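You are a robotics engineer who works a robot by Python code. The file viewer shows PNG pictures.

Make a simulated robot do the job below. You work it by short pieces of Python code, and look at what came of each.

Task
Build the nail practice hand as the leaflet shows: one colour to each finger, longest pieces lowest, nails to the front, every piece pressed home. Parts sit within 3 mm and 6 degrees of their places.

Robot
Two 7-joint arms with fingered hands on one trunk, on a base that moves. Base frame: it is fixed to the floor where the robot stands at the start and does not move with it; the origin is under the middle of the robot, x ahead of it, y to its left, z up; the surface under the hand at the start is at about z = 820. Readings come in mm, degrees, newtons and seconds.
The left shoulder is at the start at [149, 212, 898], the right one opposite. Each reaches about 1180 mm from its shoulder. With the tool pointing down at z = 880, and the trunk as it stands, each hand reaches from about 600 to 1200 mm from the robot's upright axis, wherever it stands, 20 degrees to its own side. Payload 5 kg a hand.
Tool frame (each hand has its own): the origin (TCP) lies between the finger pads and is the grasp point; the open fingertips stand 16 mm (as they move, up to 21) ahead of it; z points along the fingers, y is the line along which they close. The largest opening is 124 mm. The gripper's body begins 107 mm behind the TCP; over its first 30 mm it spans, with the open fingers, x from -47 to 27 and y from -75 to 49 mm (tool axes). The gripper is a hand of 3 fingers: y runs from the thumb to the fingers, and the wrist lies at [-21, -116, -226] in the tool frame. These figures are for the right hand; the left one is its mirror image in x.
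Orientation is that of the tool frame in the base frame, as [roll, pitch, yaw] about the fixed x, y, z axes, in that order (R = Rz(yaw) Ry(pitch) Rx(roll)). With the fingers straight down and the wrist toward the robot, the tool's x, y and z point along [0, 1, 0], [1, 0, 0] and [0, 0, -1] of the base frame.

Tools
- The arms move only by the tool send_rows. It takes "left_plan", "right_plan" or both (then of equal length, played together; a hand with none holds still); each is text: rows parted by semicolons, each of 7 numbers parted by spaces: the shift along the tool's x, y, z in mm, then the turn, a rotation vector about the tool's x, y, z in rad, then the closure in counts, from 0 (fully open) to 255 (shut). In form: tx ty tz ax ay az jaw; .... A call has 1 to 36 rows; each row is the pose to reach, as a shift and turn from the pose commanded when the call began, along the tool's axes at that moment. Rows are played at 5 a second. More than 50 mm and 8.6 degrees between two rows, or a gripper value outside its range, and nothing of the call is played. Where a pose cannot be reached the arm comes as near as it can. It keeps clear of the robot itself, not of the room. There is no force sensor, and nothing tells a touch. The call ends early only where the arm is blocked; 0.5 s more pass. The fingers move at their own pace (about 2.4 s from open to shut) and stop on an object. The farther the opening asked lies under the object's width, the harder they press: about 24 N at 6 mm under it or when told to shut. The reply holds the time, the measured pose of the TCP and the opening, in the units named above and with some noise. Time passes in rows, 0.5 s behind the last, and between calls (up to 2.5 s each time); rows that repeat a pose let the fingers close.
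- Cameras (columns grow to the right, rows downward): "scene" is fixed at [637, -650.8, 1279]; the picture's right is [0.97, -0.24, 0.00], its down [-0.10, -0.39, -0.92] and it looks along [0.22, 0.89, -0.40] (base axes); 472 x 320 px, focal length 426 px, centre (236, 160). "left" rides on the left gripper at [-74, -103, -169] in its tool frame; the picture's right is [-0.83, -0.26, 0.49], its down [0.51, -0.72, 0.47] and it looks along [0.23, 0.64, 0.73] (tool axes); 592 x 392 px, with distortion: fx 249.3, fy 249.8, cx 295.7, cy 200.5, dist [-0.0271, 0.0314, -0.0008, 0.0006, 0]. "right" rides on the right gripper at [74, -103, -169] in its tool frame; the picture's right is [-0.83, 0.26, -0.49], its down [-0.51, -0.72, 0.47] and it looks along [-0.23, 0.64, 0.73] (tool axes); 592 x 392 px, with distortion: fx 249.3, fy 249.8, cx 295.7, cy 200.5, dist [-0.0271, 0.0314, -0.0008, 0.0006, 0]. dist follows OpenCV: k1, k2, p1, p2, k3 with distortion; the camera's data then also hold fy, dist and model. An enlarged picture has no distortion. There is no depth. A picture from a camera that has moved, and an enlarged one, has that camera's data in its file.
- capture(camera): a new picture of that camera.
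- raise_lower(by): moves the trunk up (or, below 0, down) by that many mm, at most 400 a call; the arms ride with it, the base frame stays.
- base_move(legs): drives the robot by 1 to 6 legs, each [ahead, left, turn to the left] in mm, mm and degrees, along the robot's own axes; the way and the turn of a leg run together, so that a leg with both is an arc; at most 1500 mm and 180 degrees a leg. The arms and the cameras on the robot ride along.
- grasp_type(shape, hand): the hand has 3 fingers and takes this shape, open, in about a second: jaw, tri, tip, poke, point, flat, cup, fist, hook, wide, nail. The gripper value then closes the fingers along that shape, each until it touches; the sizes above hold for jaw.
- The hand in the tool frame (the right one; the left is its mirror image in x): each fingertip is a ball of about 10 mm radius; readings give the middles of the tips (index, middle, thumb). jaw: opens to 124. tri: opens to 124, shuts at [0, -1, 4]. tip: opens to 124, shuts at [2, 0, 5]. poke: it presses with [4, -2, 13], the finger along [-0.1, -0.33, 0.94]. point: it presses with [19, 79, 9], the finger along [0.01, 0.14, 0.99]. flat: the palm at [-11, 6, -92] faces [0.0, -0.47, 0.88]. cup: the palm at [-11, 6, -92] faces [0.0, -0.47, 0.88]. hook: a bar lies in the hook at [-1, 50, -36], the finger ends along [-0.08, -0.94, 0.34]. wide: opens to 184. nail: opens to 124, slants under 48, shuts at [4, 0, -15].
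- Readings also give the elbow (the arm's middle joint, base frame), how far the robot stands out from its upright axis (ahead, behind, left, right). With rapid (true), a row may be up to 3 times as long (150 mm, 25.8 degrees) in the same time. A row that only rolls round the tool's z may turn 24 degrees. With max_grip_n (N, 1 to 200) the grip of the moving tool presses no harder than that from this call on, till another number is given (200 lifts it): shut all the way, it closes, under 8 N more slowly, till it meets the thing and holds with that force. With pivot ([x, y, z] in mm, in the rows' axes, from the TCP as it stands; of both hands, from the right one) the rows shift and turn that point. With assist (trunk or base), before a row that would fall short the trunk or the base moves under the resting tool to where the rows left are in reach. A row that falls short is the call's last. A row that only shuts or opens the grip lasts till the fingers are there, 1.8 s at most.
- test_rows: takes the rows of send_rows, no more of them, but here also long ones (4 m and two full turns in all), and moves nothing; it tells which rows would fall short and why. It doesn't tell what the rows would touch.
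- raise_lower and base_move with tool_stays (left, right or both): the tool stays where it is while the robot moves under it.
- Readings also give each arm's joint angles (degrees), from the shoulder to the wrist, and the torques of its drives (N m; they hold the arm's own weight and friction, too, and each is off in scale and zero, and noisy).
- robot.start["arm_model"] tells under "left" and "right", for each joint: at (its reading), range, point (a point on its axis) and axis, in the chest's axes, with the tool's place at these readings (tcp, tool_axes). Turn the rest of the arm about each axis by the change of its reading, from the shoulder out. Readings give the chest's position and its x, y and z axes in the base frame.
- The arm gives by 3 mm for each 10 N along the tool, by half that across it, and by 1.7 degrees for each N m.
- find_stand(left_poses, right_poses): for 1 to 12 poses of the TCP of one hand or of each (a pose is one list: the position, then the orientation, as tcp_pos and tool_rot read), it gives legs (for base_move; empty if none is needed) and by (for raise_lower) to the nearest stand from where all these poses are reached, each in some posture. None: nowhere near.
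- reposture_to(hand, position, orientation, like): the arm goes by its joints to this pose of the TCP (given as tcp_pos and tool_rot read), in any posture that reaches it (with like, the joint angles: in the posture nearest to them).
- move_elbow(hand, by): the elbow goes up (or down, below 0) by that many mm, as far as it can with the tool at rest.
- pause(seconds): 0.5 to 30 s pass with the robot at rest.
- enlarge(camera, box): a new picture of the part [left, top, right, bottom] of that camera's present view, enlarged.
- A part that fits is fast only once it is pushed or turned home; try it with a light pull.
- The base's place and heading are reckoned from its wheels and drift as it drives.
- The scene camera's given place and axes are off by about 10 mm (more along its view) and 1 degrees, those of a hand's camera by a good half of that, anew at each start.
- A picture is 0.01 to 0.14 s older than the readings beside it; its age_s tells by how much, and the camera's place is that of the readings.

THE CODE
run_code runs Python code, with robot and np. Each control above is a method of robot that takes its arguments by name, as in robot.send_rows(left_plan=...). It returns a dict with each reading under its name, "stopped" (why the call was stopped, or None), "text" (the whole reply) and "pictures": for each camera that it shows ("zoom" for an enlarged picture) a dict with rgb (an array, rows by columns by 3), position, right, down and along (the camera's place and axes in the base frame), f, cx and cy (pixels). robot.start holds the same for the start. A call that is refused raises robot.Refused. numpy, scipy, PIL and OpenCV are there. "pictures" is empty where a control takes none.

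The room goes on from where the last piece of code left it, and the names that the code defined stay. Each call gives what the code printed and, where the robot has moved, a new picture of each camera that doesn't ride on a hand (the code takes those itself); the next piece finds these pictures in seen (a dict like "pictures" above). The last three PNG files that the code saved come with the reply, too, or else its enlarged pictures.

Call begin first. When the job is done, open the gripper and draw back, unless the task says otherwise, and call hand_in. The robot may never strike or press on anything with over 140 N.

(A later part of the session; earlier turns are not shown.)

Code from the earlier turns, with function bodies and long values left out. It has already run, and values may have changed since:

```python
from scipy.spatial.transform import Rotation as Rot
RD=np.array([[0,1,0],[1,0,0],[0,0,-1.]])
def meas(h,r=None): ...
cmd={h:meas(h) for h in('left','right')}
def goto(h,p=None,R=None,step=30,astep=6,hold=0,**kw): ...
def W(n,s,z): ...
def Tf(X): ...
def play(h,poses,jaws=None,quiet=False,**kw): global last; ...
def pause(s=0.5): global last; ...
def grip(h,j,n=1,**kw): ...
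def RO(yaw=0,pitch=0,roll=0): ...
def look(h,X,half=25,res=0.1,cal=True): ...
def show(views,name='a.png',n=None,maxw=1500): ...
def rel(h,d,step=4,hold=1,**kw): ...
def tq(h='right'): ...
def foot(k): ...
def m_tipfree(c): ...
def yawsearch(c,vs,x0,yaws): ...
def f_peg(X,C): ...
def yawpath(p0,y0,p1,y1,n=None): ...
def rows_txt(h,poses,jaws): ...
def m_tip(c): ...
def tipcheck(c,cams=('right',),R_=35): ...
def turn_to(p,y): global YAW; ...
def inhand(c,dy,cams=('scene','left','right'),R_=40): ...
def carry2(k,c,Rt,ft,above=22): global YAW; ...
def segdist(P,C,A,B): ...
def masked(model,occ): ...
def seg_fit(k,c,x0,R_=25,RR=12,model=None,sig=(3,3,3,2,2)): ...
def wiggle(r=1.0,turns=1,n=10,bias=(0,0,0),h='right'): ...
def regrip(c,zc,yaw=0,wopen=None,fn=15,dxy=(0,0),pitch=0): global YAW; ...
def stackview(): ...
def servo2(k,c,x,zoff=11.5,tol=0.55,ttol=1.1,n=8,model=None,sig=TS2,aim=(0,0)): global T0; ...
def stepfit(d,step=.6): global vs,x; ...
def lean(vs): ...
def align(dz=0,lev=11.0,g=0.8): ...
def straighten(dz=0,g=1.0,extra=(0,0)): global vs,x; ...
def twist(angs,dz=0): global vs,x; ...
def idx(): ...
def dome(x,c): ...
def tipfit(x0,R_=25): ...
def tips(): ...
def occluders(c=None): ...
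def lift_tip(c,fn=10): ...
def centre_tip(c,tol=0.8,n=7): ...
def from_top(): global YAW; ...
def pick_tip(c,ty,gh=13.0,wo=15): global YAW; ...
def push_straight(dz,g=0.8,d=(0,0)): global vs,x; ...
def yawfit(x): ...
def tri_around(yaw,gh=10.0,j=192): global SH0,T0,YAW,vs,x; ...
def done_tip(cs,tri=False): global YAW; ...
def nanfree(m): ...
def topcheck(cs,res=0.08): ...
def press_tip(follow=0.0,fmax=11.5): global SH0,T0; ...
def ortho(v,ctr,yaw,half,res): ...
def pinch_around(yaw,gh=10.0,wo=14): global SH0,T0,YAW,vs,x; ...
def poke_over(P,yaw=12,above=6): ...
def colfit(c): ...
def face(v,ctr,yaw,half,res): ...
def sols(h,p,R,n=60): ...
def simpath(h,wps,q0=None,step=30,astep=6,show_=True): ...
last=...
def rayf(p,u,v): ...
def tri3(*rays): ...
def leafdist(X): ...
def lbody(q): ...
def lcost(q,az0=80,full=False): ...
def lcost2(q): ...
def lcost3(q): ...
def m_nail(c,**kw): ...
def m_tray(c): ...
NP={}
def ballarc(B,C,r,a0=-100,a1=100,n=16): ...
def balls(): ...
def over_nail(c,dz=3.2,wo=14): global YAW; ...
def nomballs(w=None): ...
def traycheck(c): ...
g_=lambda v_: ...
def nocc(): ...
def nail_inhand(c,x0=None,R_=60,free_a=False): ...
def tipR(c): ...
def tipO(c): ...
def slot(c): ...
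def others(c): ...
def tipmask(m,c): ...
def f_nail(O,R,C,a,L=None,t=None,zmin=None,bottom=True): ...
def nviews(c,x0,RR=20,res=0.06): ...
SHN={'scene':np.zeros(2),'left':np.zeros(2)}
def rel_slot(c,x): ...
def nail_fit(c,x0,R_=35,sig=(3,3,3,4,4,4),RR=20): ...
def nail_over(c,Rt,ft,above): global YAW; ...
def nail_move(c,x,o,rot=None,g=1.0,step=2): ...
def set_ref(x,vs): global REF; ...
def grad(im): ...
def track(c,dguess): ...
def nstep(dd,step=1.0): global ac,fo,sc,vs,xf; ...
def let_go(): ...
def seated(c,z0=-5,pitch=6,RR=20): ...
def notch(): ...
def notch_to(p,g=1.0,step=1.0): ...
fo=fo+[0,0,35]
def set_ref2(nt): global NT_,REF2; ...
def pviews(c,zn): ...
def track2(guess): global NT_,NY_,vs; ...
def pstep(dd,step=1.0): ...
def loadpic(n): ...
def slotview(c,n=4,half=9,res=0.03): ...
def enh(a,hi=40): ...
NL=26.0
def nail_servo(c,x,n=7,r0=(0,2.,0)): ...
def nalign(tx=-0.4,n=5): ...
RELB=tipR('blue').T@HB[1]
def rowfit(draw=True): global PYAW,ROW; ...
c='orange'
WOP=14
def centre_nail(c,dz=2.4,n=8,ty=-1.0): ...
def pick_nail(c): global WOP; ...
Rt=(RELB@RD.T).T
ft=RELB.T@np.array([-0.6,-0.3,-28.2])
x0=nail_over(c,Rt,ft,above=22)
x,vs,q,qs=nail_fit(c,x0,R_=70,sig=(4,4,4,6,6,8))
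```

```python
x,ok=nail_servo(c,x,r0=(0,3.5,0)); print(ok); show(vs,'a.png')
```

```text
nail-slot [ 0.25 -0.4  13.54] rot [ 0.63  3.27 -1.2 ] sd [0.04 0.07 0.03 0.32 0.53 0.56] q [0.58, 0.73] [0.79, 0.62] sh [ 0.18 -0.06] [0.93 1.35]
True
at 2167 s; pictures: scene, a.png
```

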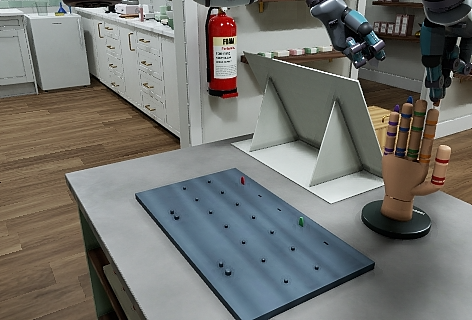

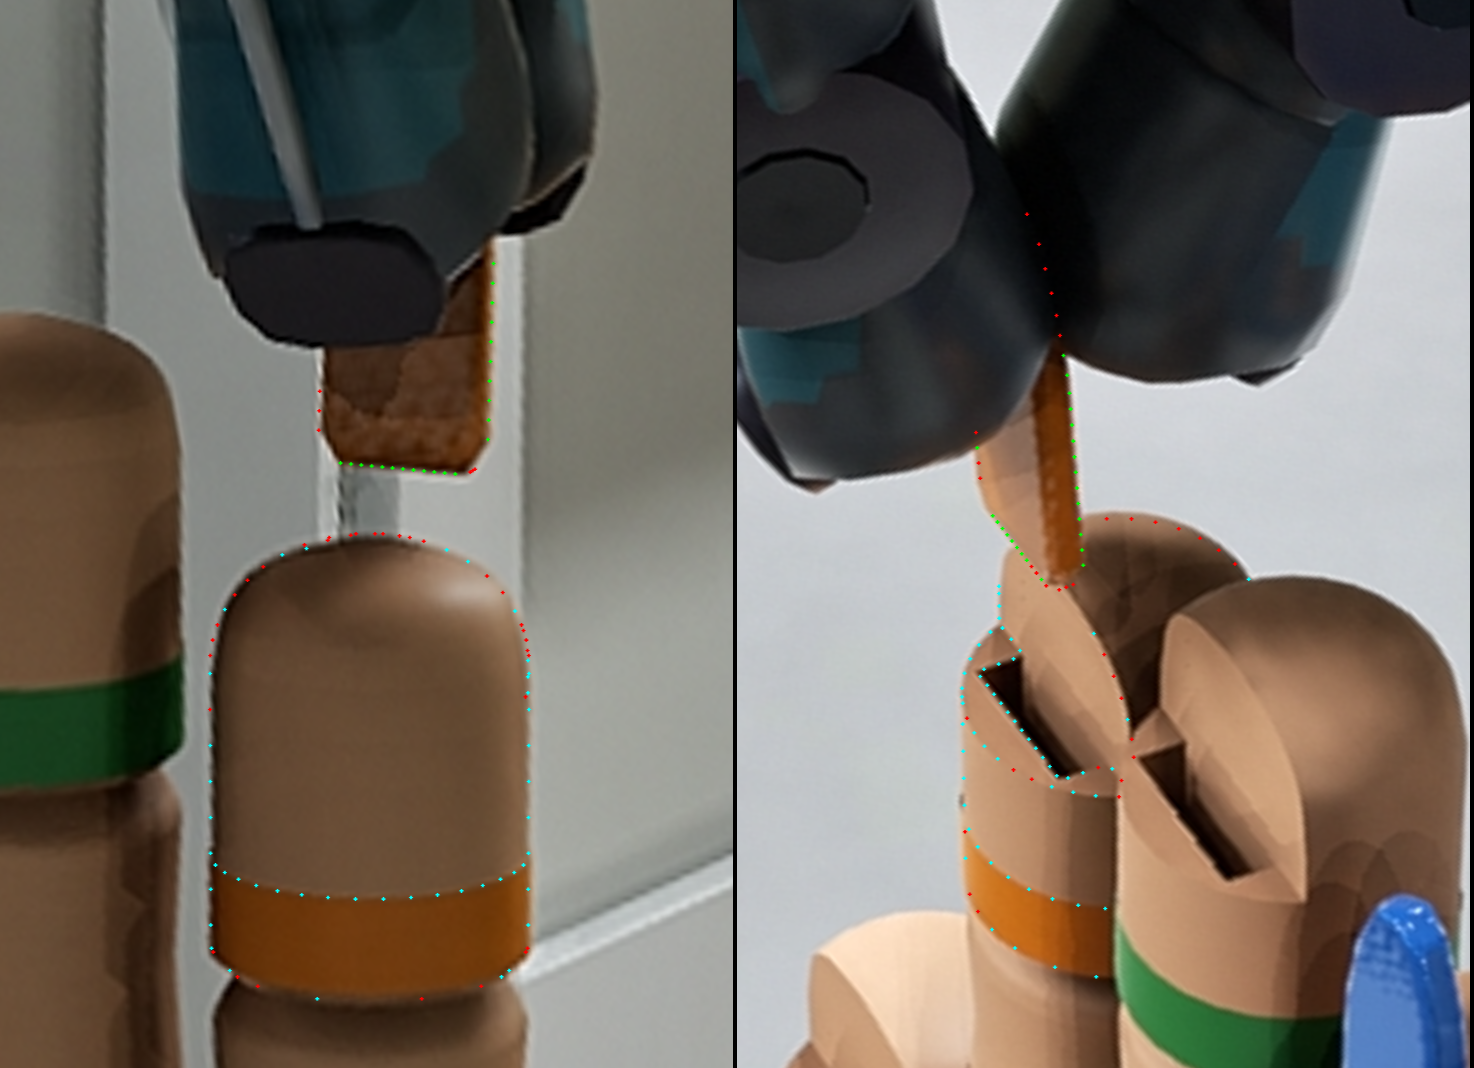

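```python
GD=NL-2.8; set_ref(x,vs); T0=tq(); xf=x.copy()
nstep([0.3,0.2,-5],step=1.5); nstep([0,0,2.5-fo[2]],step=1.5); print(nalign(-0.3)); show([v['rgb'] for v in vs],'a.png')
```

```text
free foot [-0.41 -0.86  8.15] res 0.04 match [0.88, 0.85] | swing [-0.99  0.15  0.9  -0.25] foot [-0.45 -1.28  8.4 ] [0.61] reg [0.57, 0.69] sh [ 0.18 -0.07] F [1.   0.06 0.11]
free foot [ 0.53 -0.53  2.  ] res 0.11 match [0.87, 0.8] | swing [0.19 0.46 2.59 0.11] foot [ 0.33 -0.51  1.91] [0.69] reg [0.57, 0.83] sh [ 0.16 -0.09] F [ 3.99  1.6  -1.56]
free foot [-0.16  0.09  0.96] res 0.11 match [0.85, 0.78] | swing [-0.11  0.45  2.83  0.11] foot [-0.36 -0.03  0.85] [0.69] reg [0.59, 0.81] sh [ 0.18 -0.09] F [ 1.95  1.35 -0.82]
True
at 2171 s; pictures: scene, a.png
```

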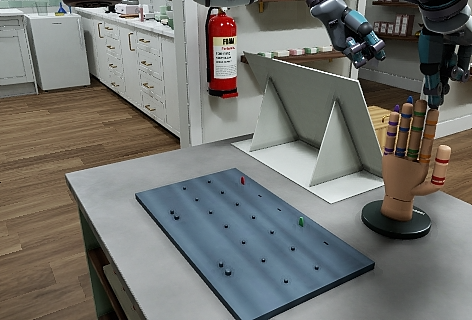

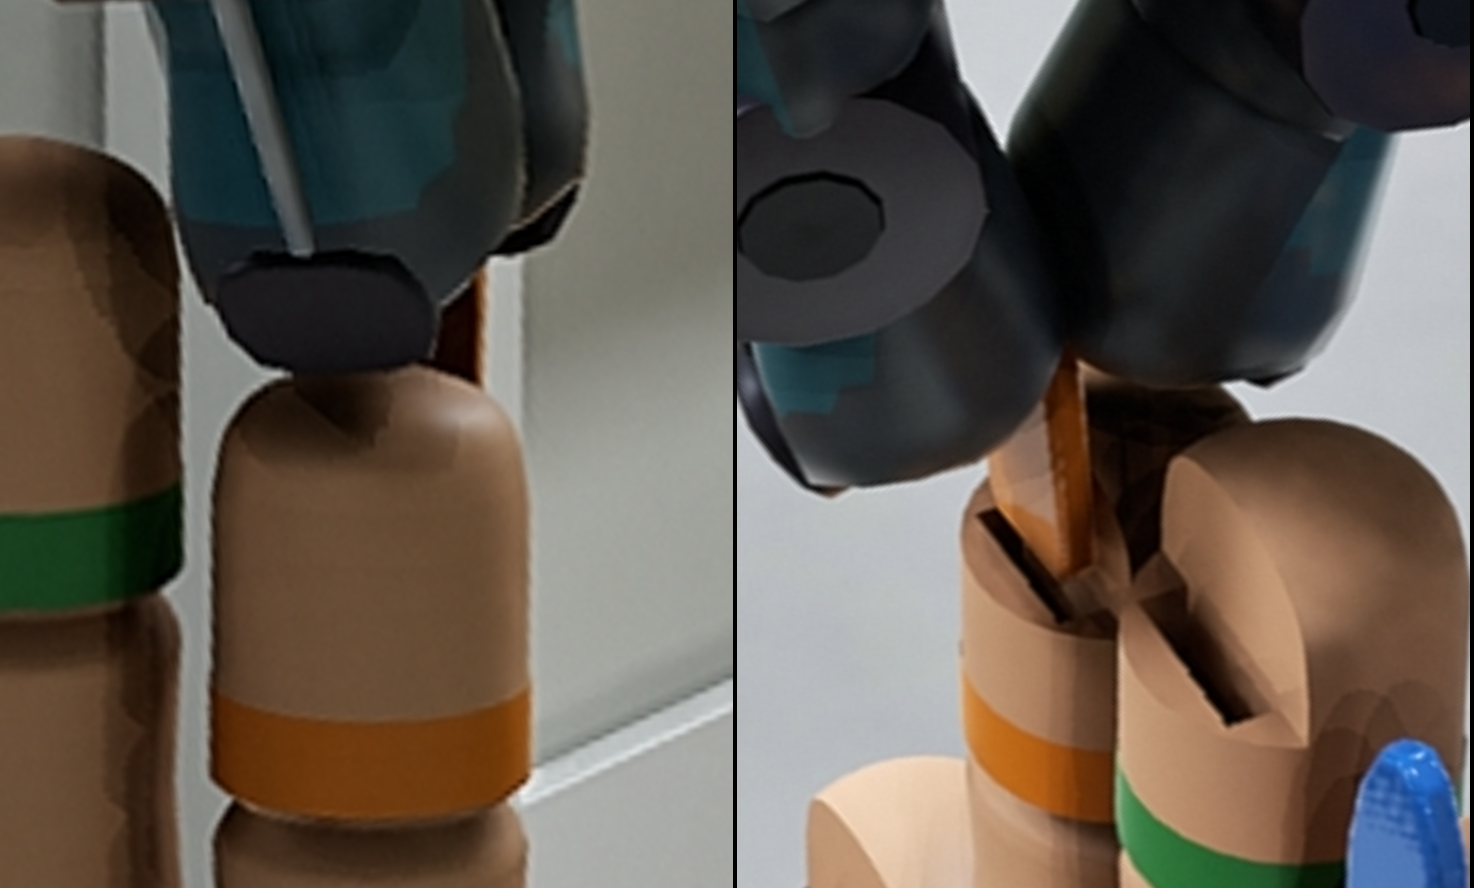

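```python
nstep([0,0,-1.5]); nstep([0,0,-1.5]); show([v['rgb'] for v in vs],'a.png')
```

```text
free foot [-0.08  0.16  0.94] res 0.1 match [0.85, 0.79] | swing [0.05 0.53 2.88 0.08] foot [-0.32  0.11  0.87] [0.69] reg [0.57, 0.81] sh [ 0.18 -0.09] F [ 3.47  0.89 -0.99]
free foot [-0.36 -0.08 -0.51] res 0.14 match [0.84, 0.76] | swing [ 0.12  0.05  3.26 -0.02] foot [-0.39 -0.11 -0.49] [0.61] reg [0.6, 0.79] sh [ 0.16 -0.06] F [ 2.81  0.85 -1.1 ]
at 2174 s; pictures: scene, a.png
```

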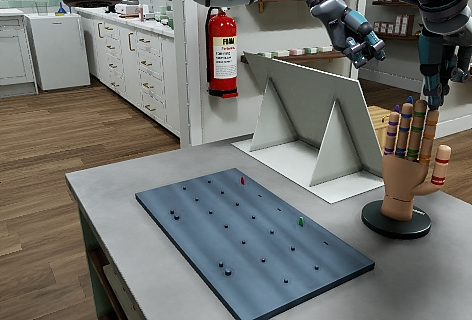

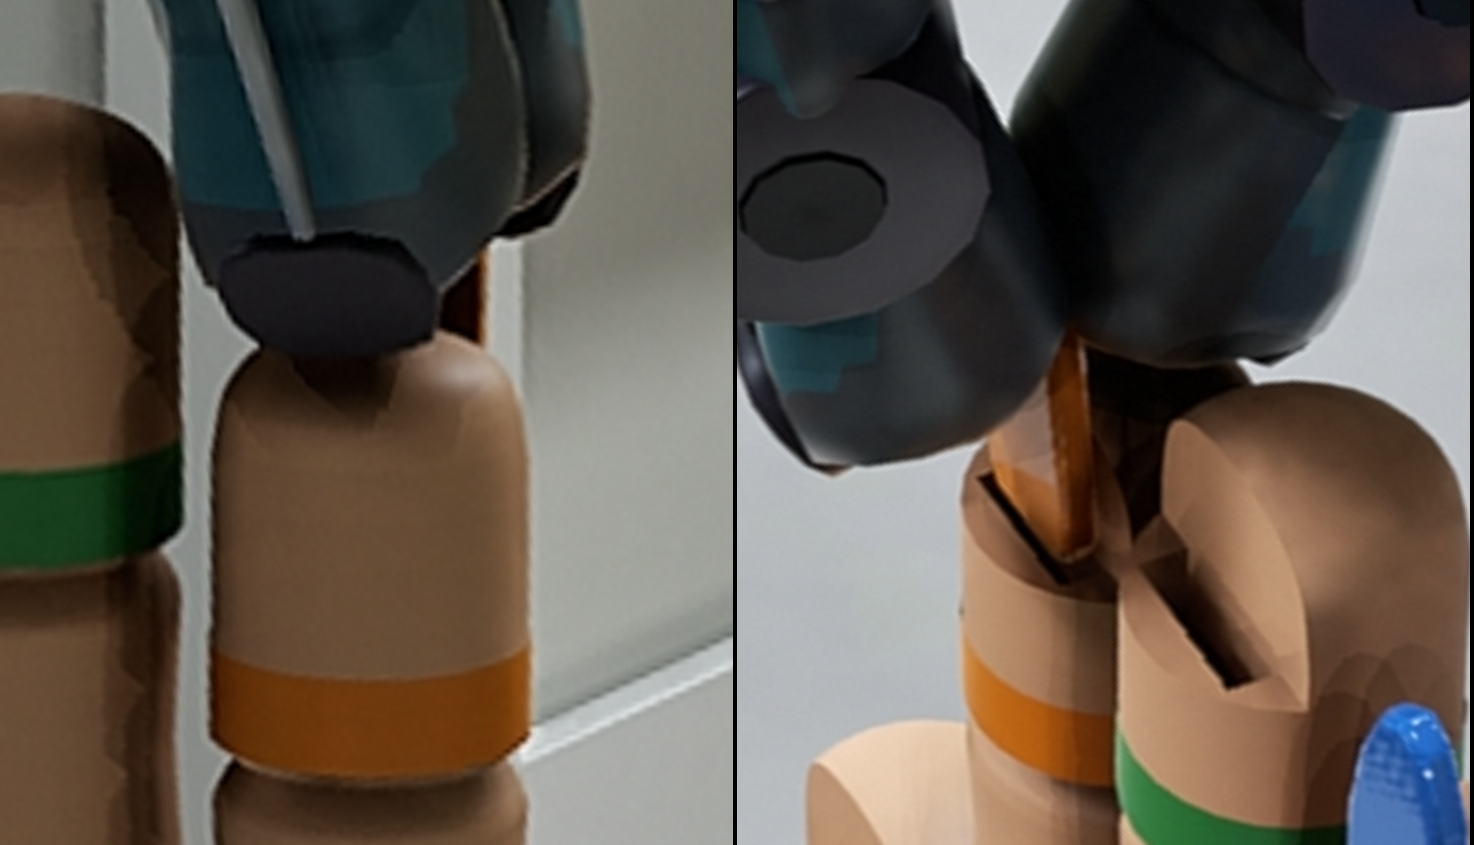

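```python
nstep([0.2,0,-1.7]); nstep([0,0,-1.5]); show([v['rgb'] for v in vs],'a.png')
```

```text
free foot [-0.43  0.39 -2.66] res 0.1 match [0.75, 0.8] | swing [ 0.08 -0.08  2.51 -0.02] foot [-0.41  0.36 -2.64] [0.64] reg [0.64, 0.73] sh [ 0.14 -0.09] F [ 3.98  1.73 -1.69]
free foot [-0.87 -0.36 -3.35] res 0.09 match [0.78, 0.78] | swing [-0.01 -0.76  2.36 -0.04] foot [-0.57 -0.41 -3.32] [0.57] reg [0.67, 0.72] sh [ 0.22 -0.06] F [2.44 1.63 1.24]
at 2177 s; pictures: scene, a.png
```

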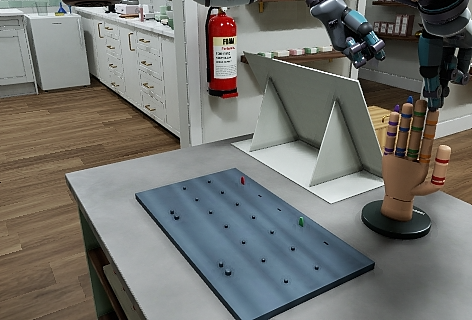

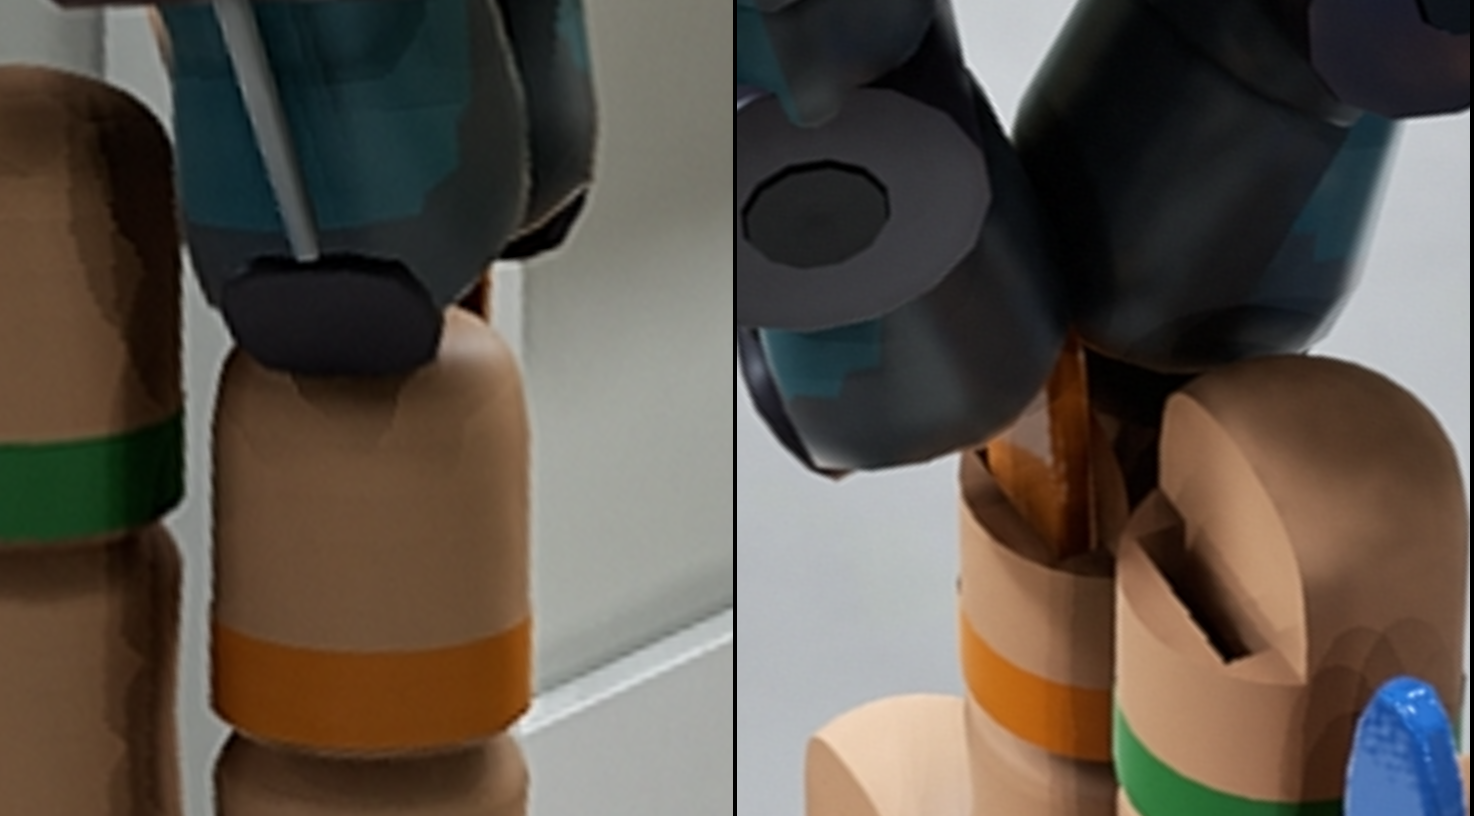

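```python
nstep([0.2,0.3,0.8])
play('right',[cmd['right']]*4,[250,246,244,244],quiet=True); pause(.5); print('w',last['right_grip_width'])
vs,qs=nviews(c,xf); show([v['rgb'] for v in vs],'a.png')
rel('right',(0,0,6.5),step=1.5,quiet=True); pause(.5)
vs,qs=nviews(c,xf+[0,0,6.5,0,0,0]); show([v['rgb'] for v in vs],'b.png')
```

```text
free foot [-0.7  -0.14 -3.15] res 0.08 match [0.77, 0.79] | swing [-0.04 -0.45  1.96 -0.05] foot [-0.52 -0.19 -3.11] [0.67] reg [0.64, 0.75] sh [ 0.03 -0.23] F [ 3.58  0.54 -0.66]
w 5.4
at 2182 s; pictures: scene, a.png, b.png
```

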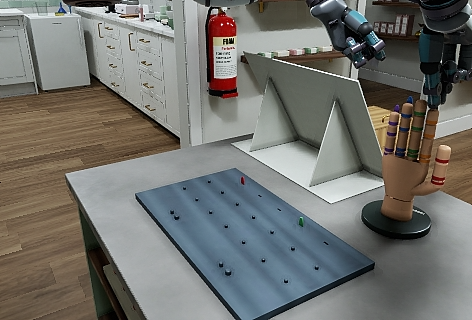

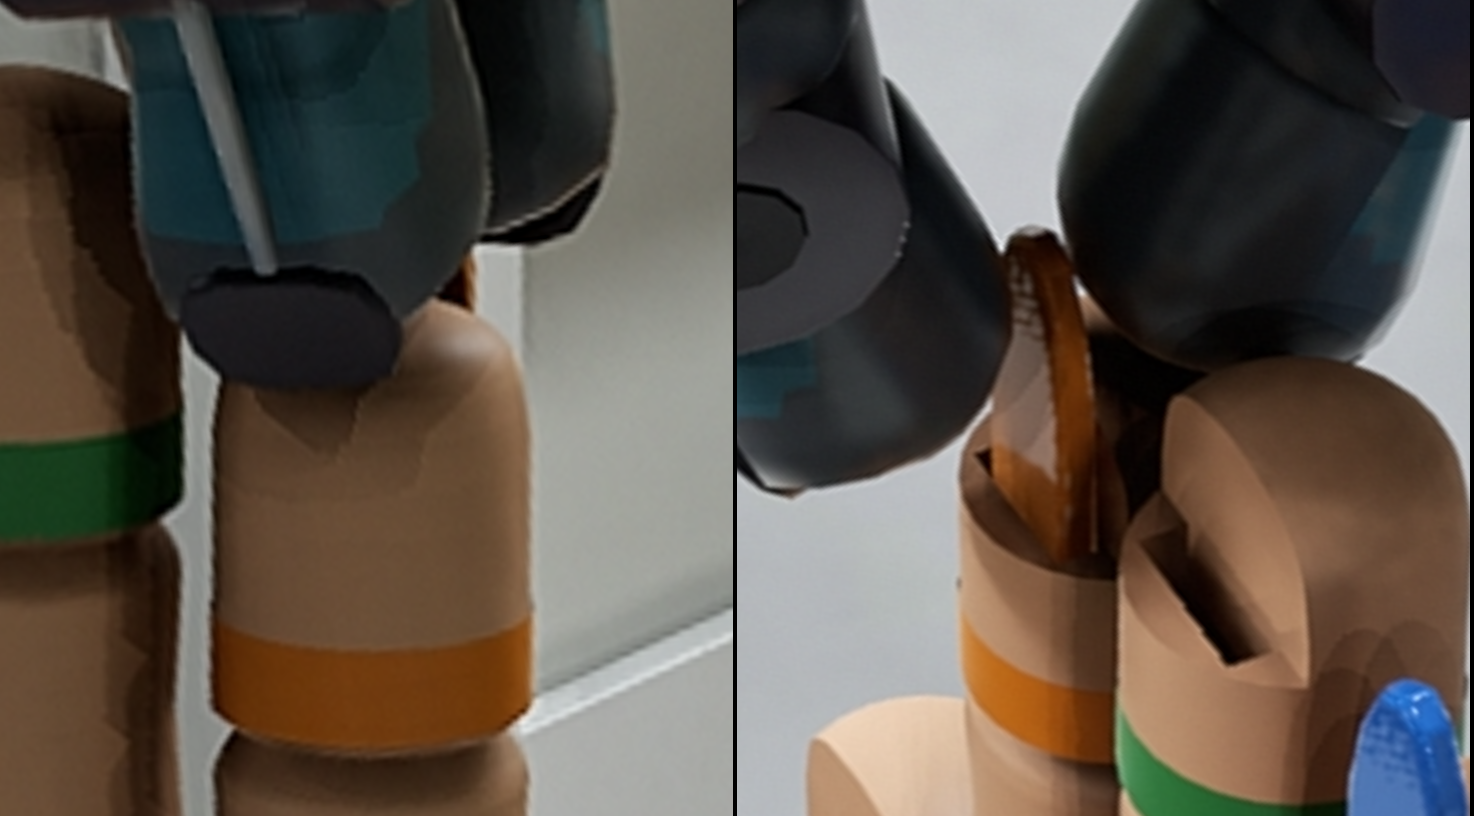

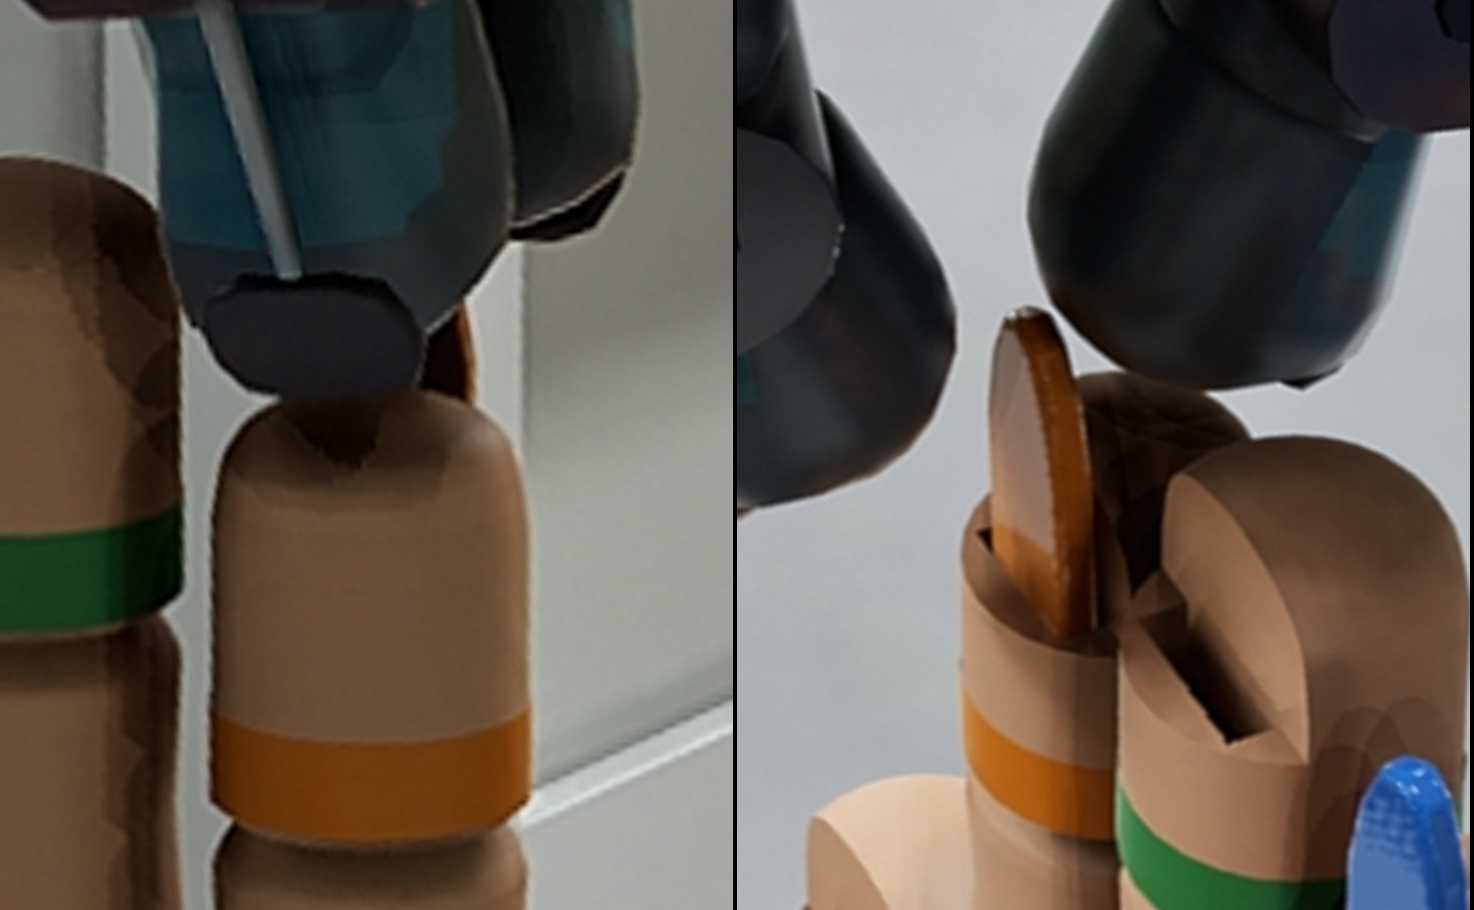

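```python
rel('right',Tf(tipR(c)@[-1.5,0.3,0.8]),step=1,quiet=True); pause(.5)
vs,qs=nviews(c,xf+[0,0,6.5,0,0,0]); show([v['rgb'] for v in vs],'a.png')
play('right',[cmd['right']]*5,[248,252,255,255,255],quiet=True,max_grip_n=6); pause(.5); print('w',last['right_grip_width'])
xf,fo,ac,vs,sc=track(c,xf[:3]-REF['x'][:3]+[0,0,7]); show([v['rgb'] for v in vs],'b.png')
```

```text
w 0.1
free foot [-4.39 -2.52  6.61] res 0.5 match [0.65, 0.21] | swing [-0.47 -3.66 -0.5   0.24] foot [-2.9  -2.7   6.33] [0.19] reg [0.6, 0.77] sh [ 0.79 -0.1 ] F [3.22 1.53 1.02]
at 2185 s; pictures: scene, a.png, b.png
```

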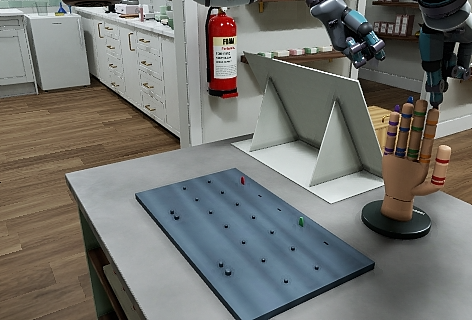

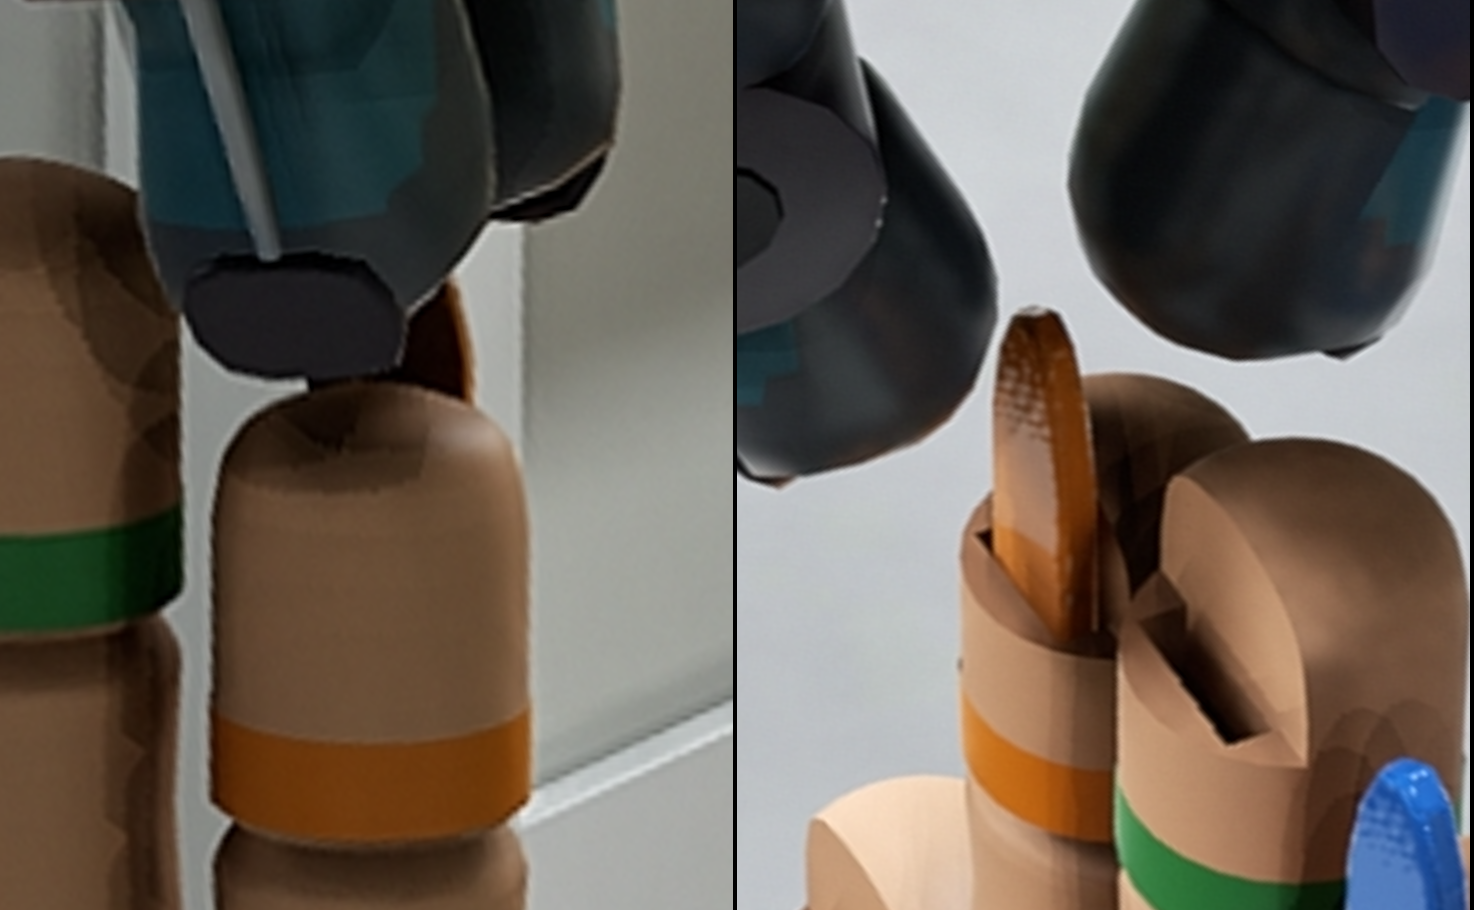

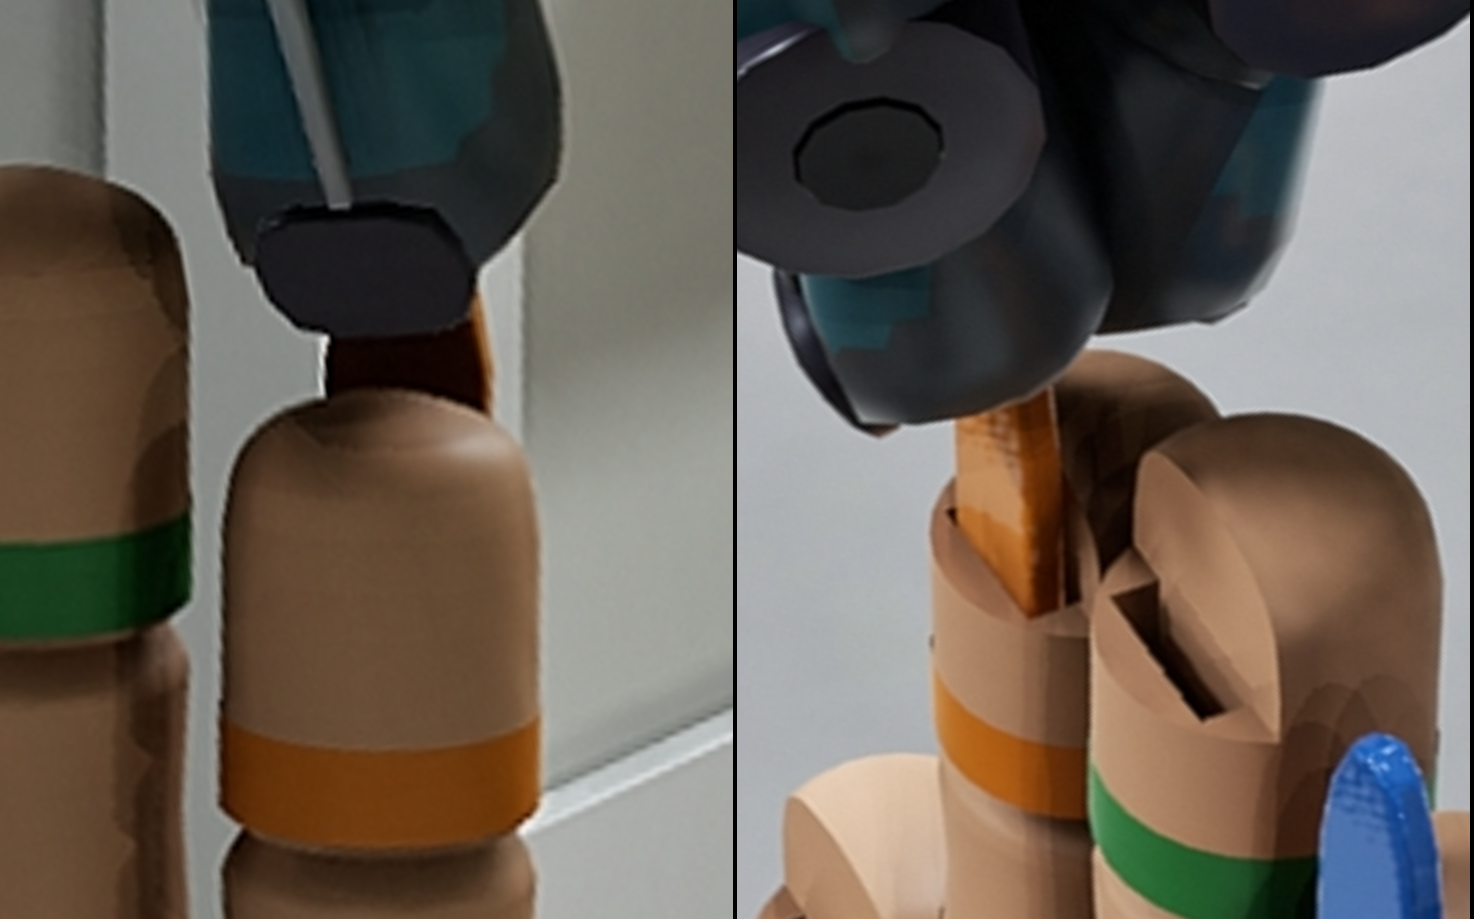

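```python
let_go()
SHN['scene']=np.array([0.2,0.])
y,top,vs=seated(c,z0=-5,pitch=0); print(SHN); show(vs,'a.png')
```

```text
w 15.2
orange at mouth [-0.03  0.1 ] depth 5.147869125452469 rot [ 0.64 -0.03  1.13] top [-0.04 -0.13 20.85] q [0.56, 0.74] [0.94, 0.91]
{'scene': array([ 0.2 , -0.12]), 'left': array([0., 0.]), 'l': array([-0.34, -0.23])}
at 2191 s; pictures: scene, a.png
```

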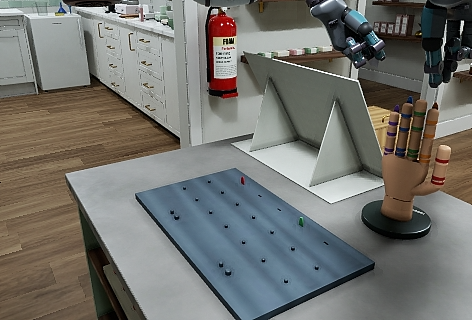

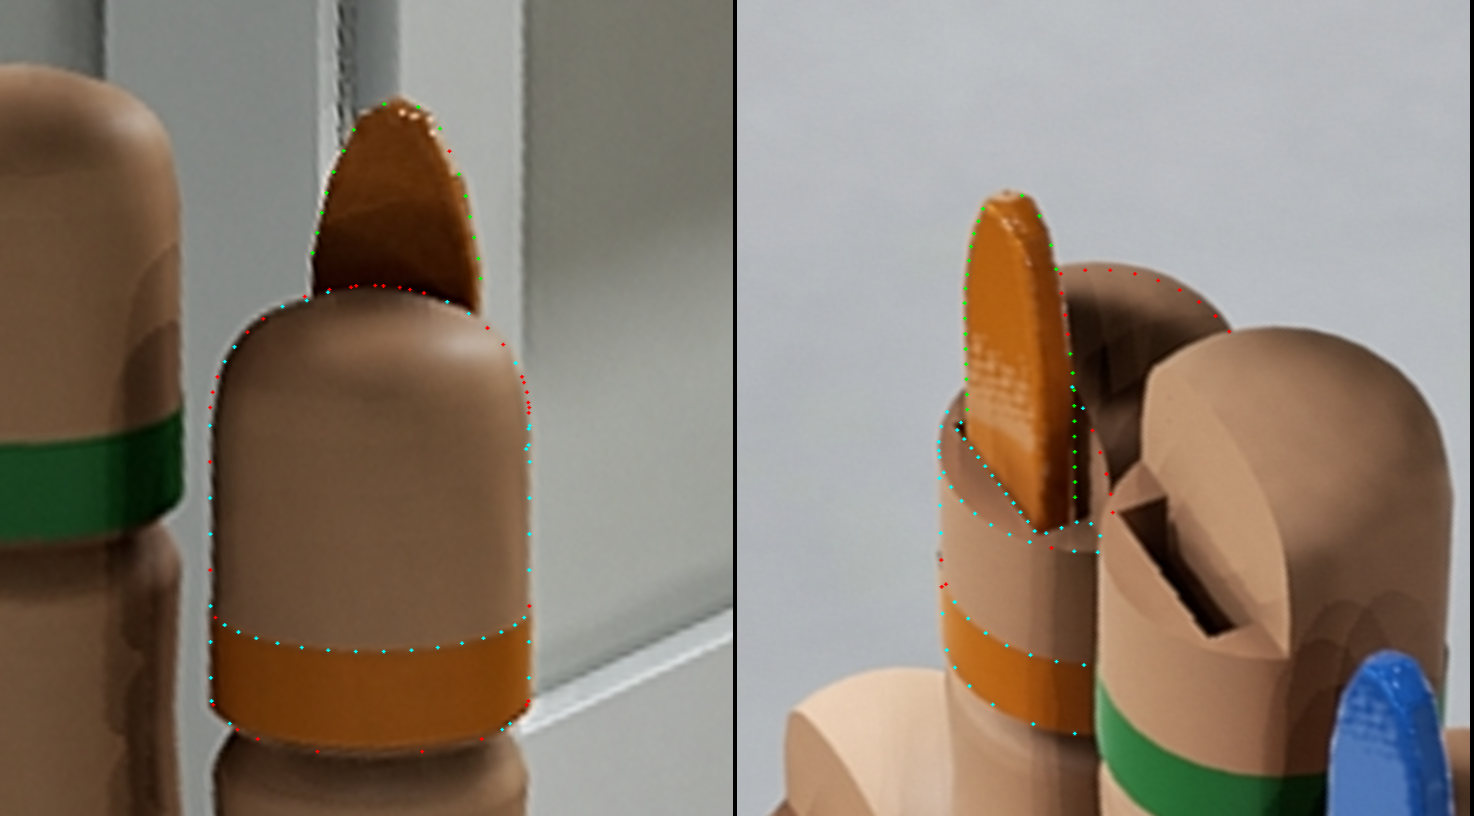

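```python
rel('right',(0,0,25),step=10,quiet=True)
goto('right',W(950,-380,1135),RO(-4),step=20,astep=4,quiet=True)
c='red'; WOP=14; RN=RO(-8,-3,0)
goto('right',W(880,-280,1060),RN,step=25,astep=4,quiet=True)
print(Tf(meas('left')[0]))
NP[c]=np.array(NP[c])+[-1.8,0.7,-0.3]
over_nail(c,dz=2.0)
vs=centre_nail(c,1.9); show(vs,'a.png')
```

```text
[1132.91 -177.02 1102.9 ]
nail [ 0.35 -1.19 -0.19] [0.54, 0.52] ball q [0.79, 0.75] [-0.6  1.5  1.  -0.2] top from pinch (tool) [-0.    0.36 -1.51]
nail [ 0.42 -1.41  0.  ] [0.24, 0.74] ball q [0.62, 0.71] [-1.3  1.7  0.7  0.3] top from pinch (tool) [-1.23 -0.22 -1.33]
Traceback (most recent call last):
  File "code267", line 8, in <module>
    vs=centre_nail(c,1.9); show(vs,'a.png')
  File "code256", line 9, in centre_nail
    if min(q)<0.3 or np.abs(d).max()>5: show(vs); raise RuntimeError('poor fit')
                                                  ^^^^^^^^^^^^^^^^^^^^^^^^^^^^^^
RuntimeError: poor fit
at 2209 s; pictures: scene, a.png
```

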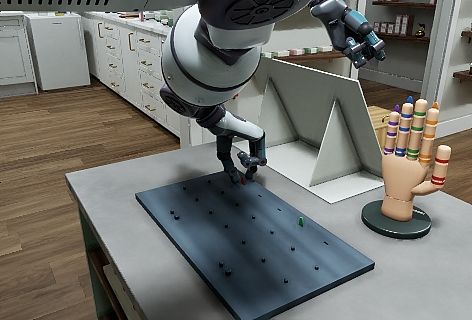

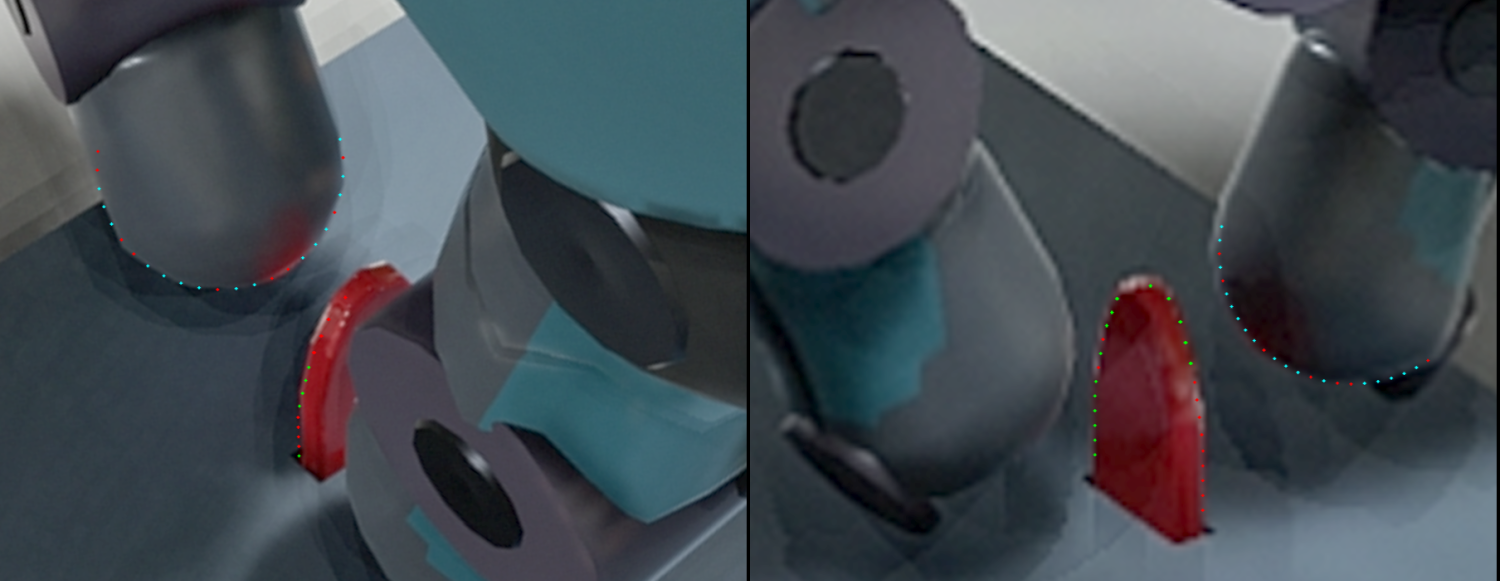

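```python
rel('right',(0.6,-0.7,0.3),step=1,quiet=True); pause(.5)
e,q,vs=traycheck(c); show(vs,'a.png')
```

```text
nail [ 1.07 -1.44  0.37] [0.38, 0.67] ball q [0.71, 0.62] [-1.1  1.2  0.2  0.8] top from pinch (tool) [-0.84 -1.64 -1.47]
at 2210 s; pictures: scene, a.png
```

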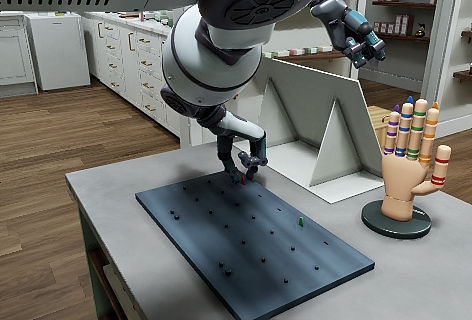

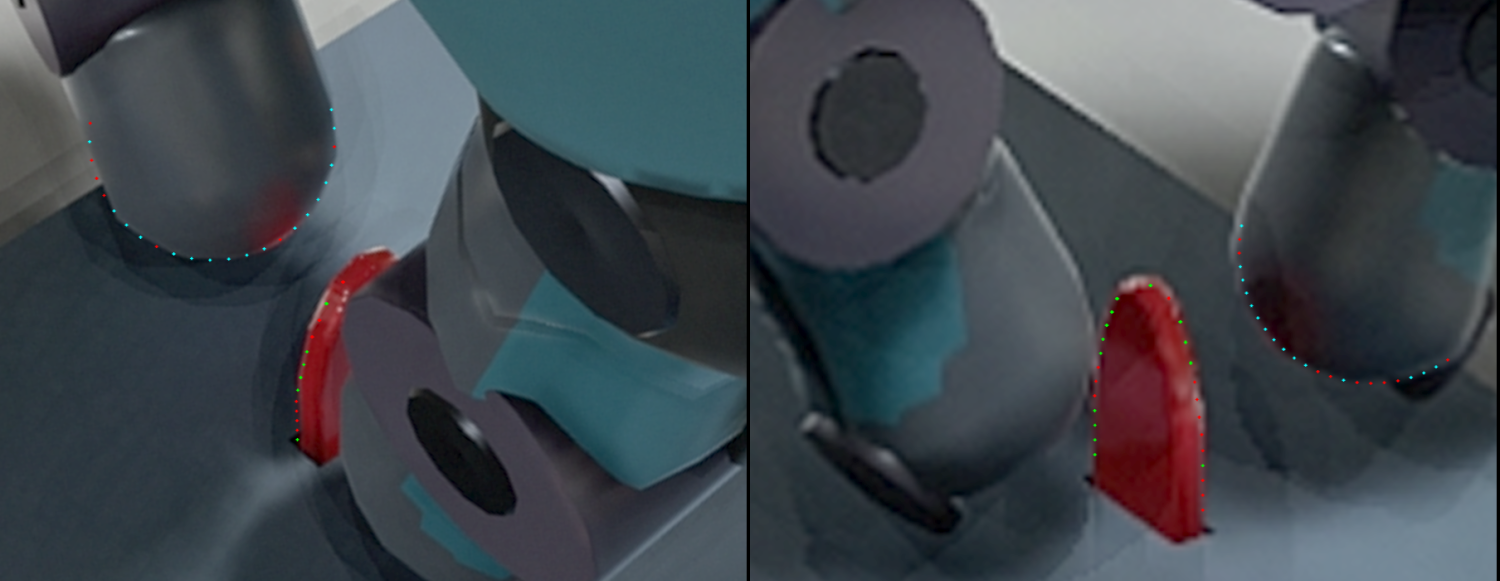

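```python
pick_nail(c)
```

```text
w 0.0
at 2215 s; pictures: scene, a.png
```

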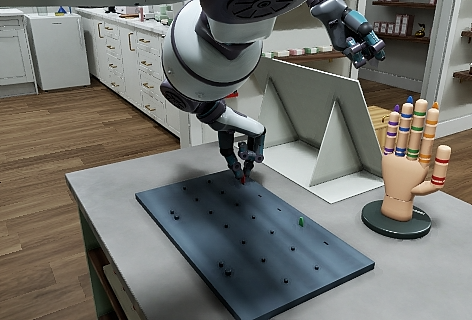

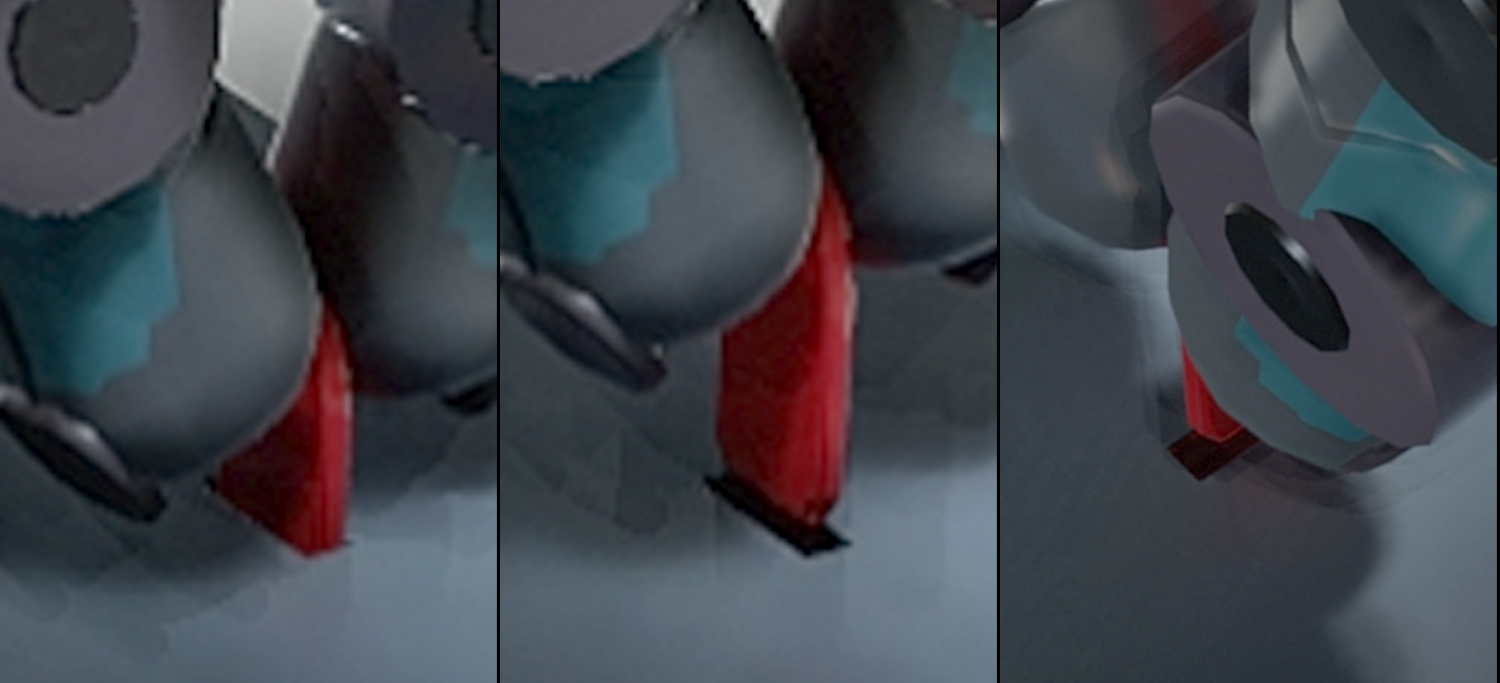

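```python
rel('right',(0,0,15),step=5,quiet=True)
x0=nail_over(c,Rt,ft,above=50); print(x0)
show([look(h,slot(c)+[0,0,75],(70,90),0.2) for h in('scene','left')]+[look('right',slot(c)+[0,0,40],(60,90),0.2)],'a.png')
```

```text
[np.float64(1105.6444531633479), np.float64(-387.2242694090268), np.float64(1036.4968240280214), 0, 0, np.float64(16.2)]
at 2229 s; pictures: scene, a.png
```

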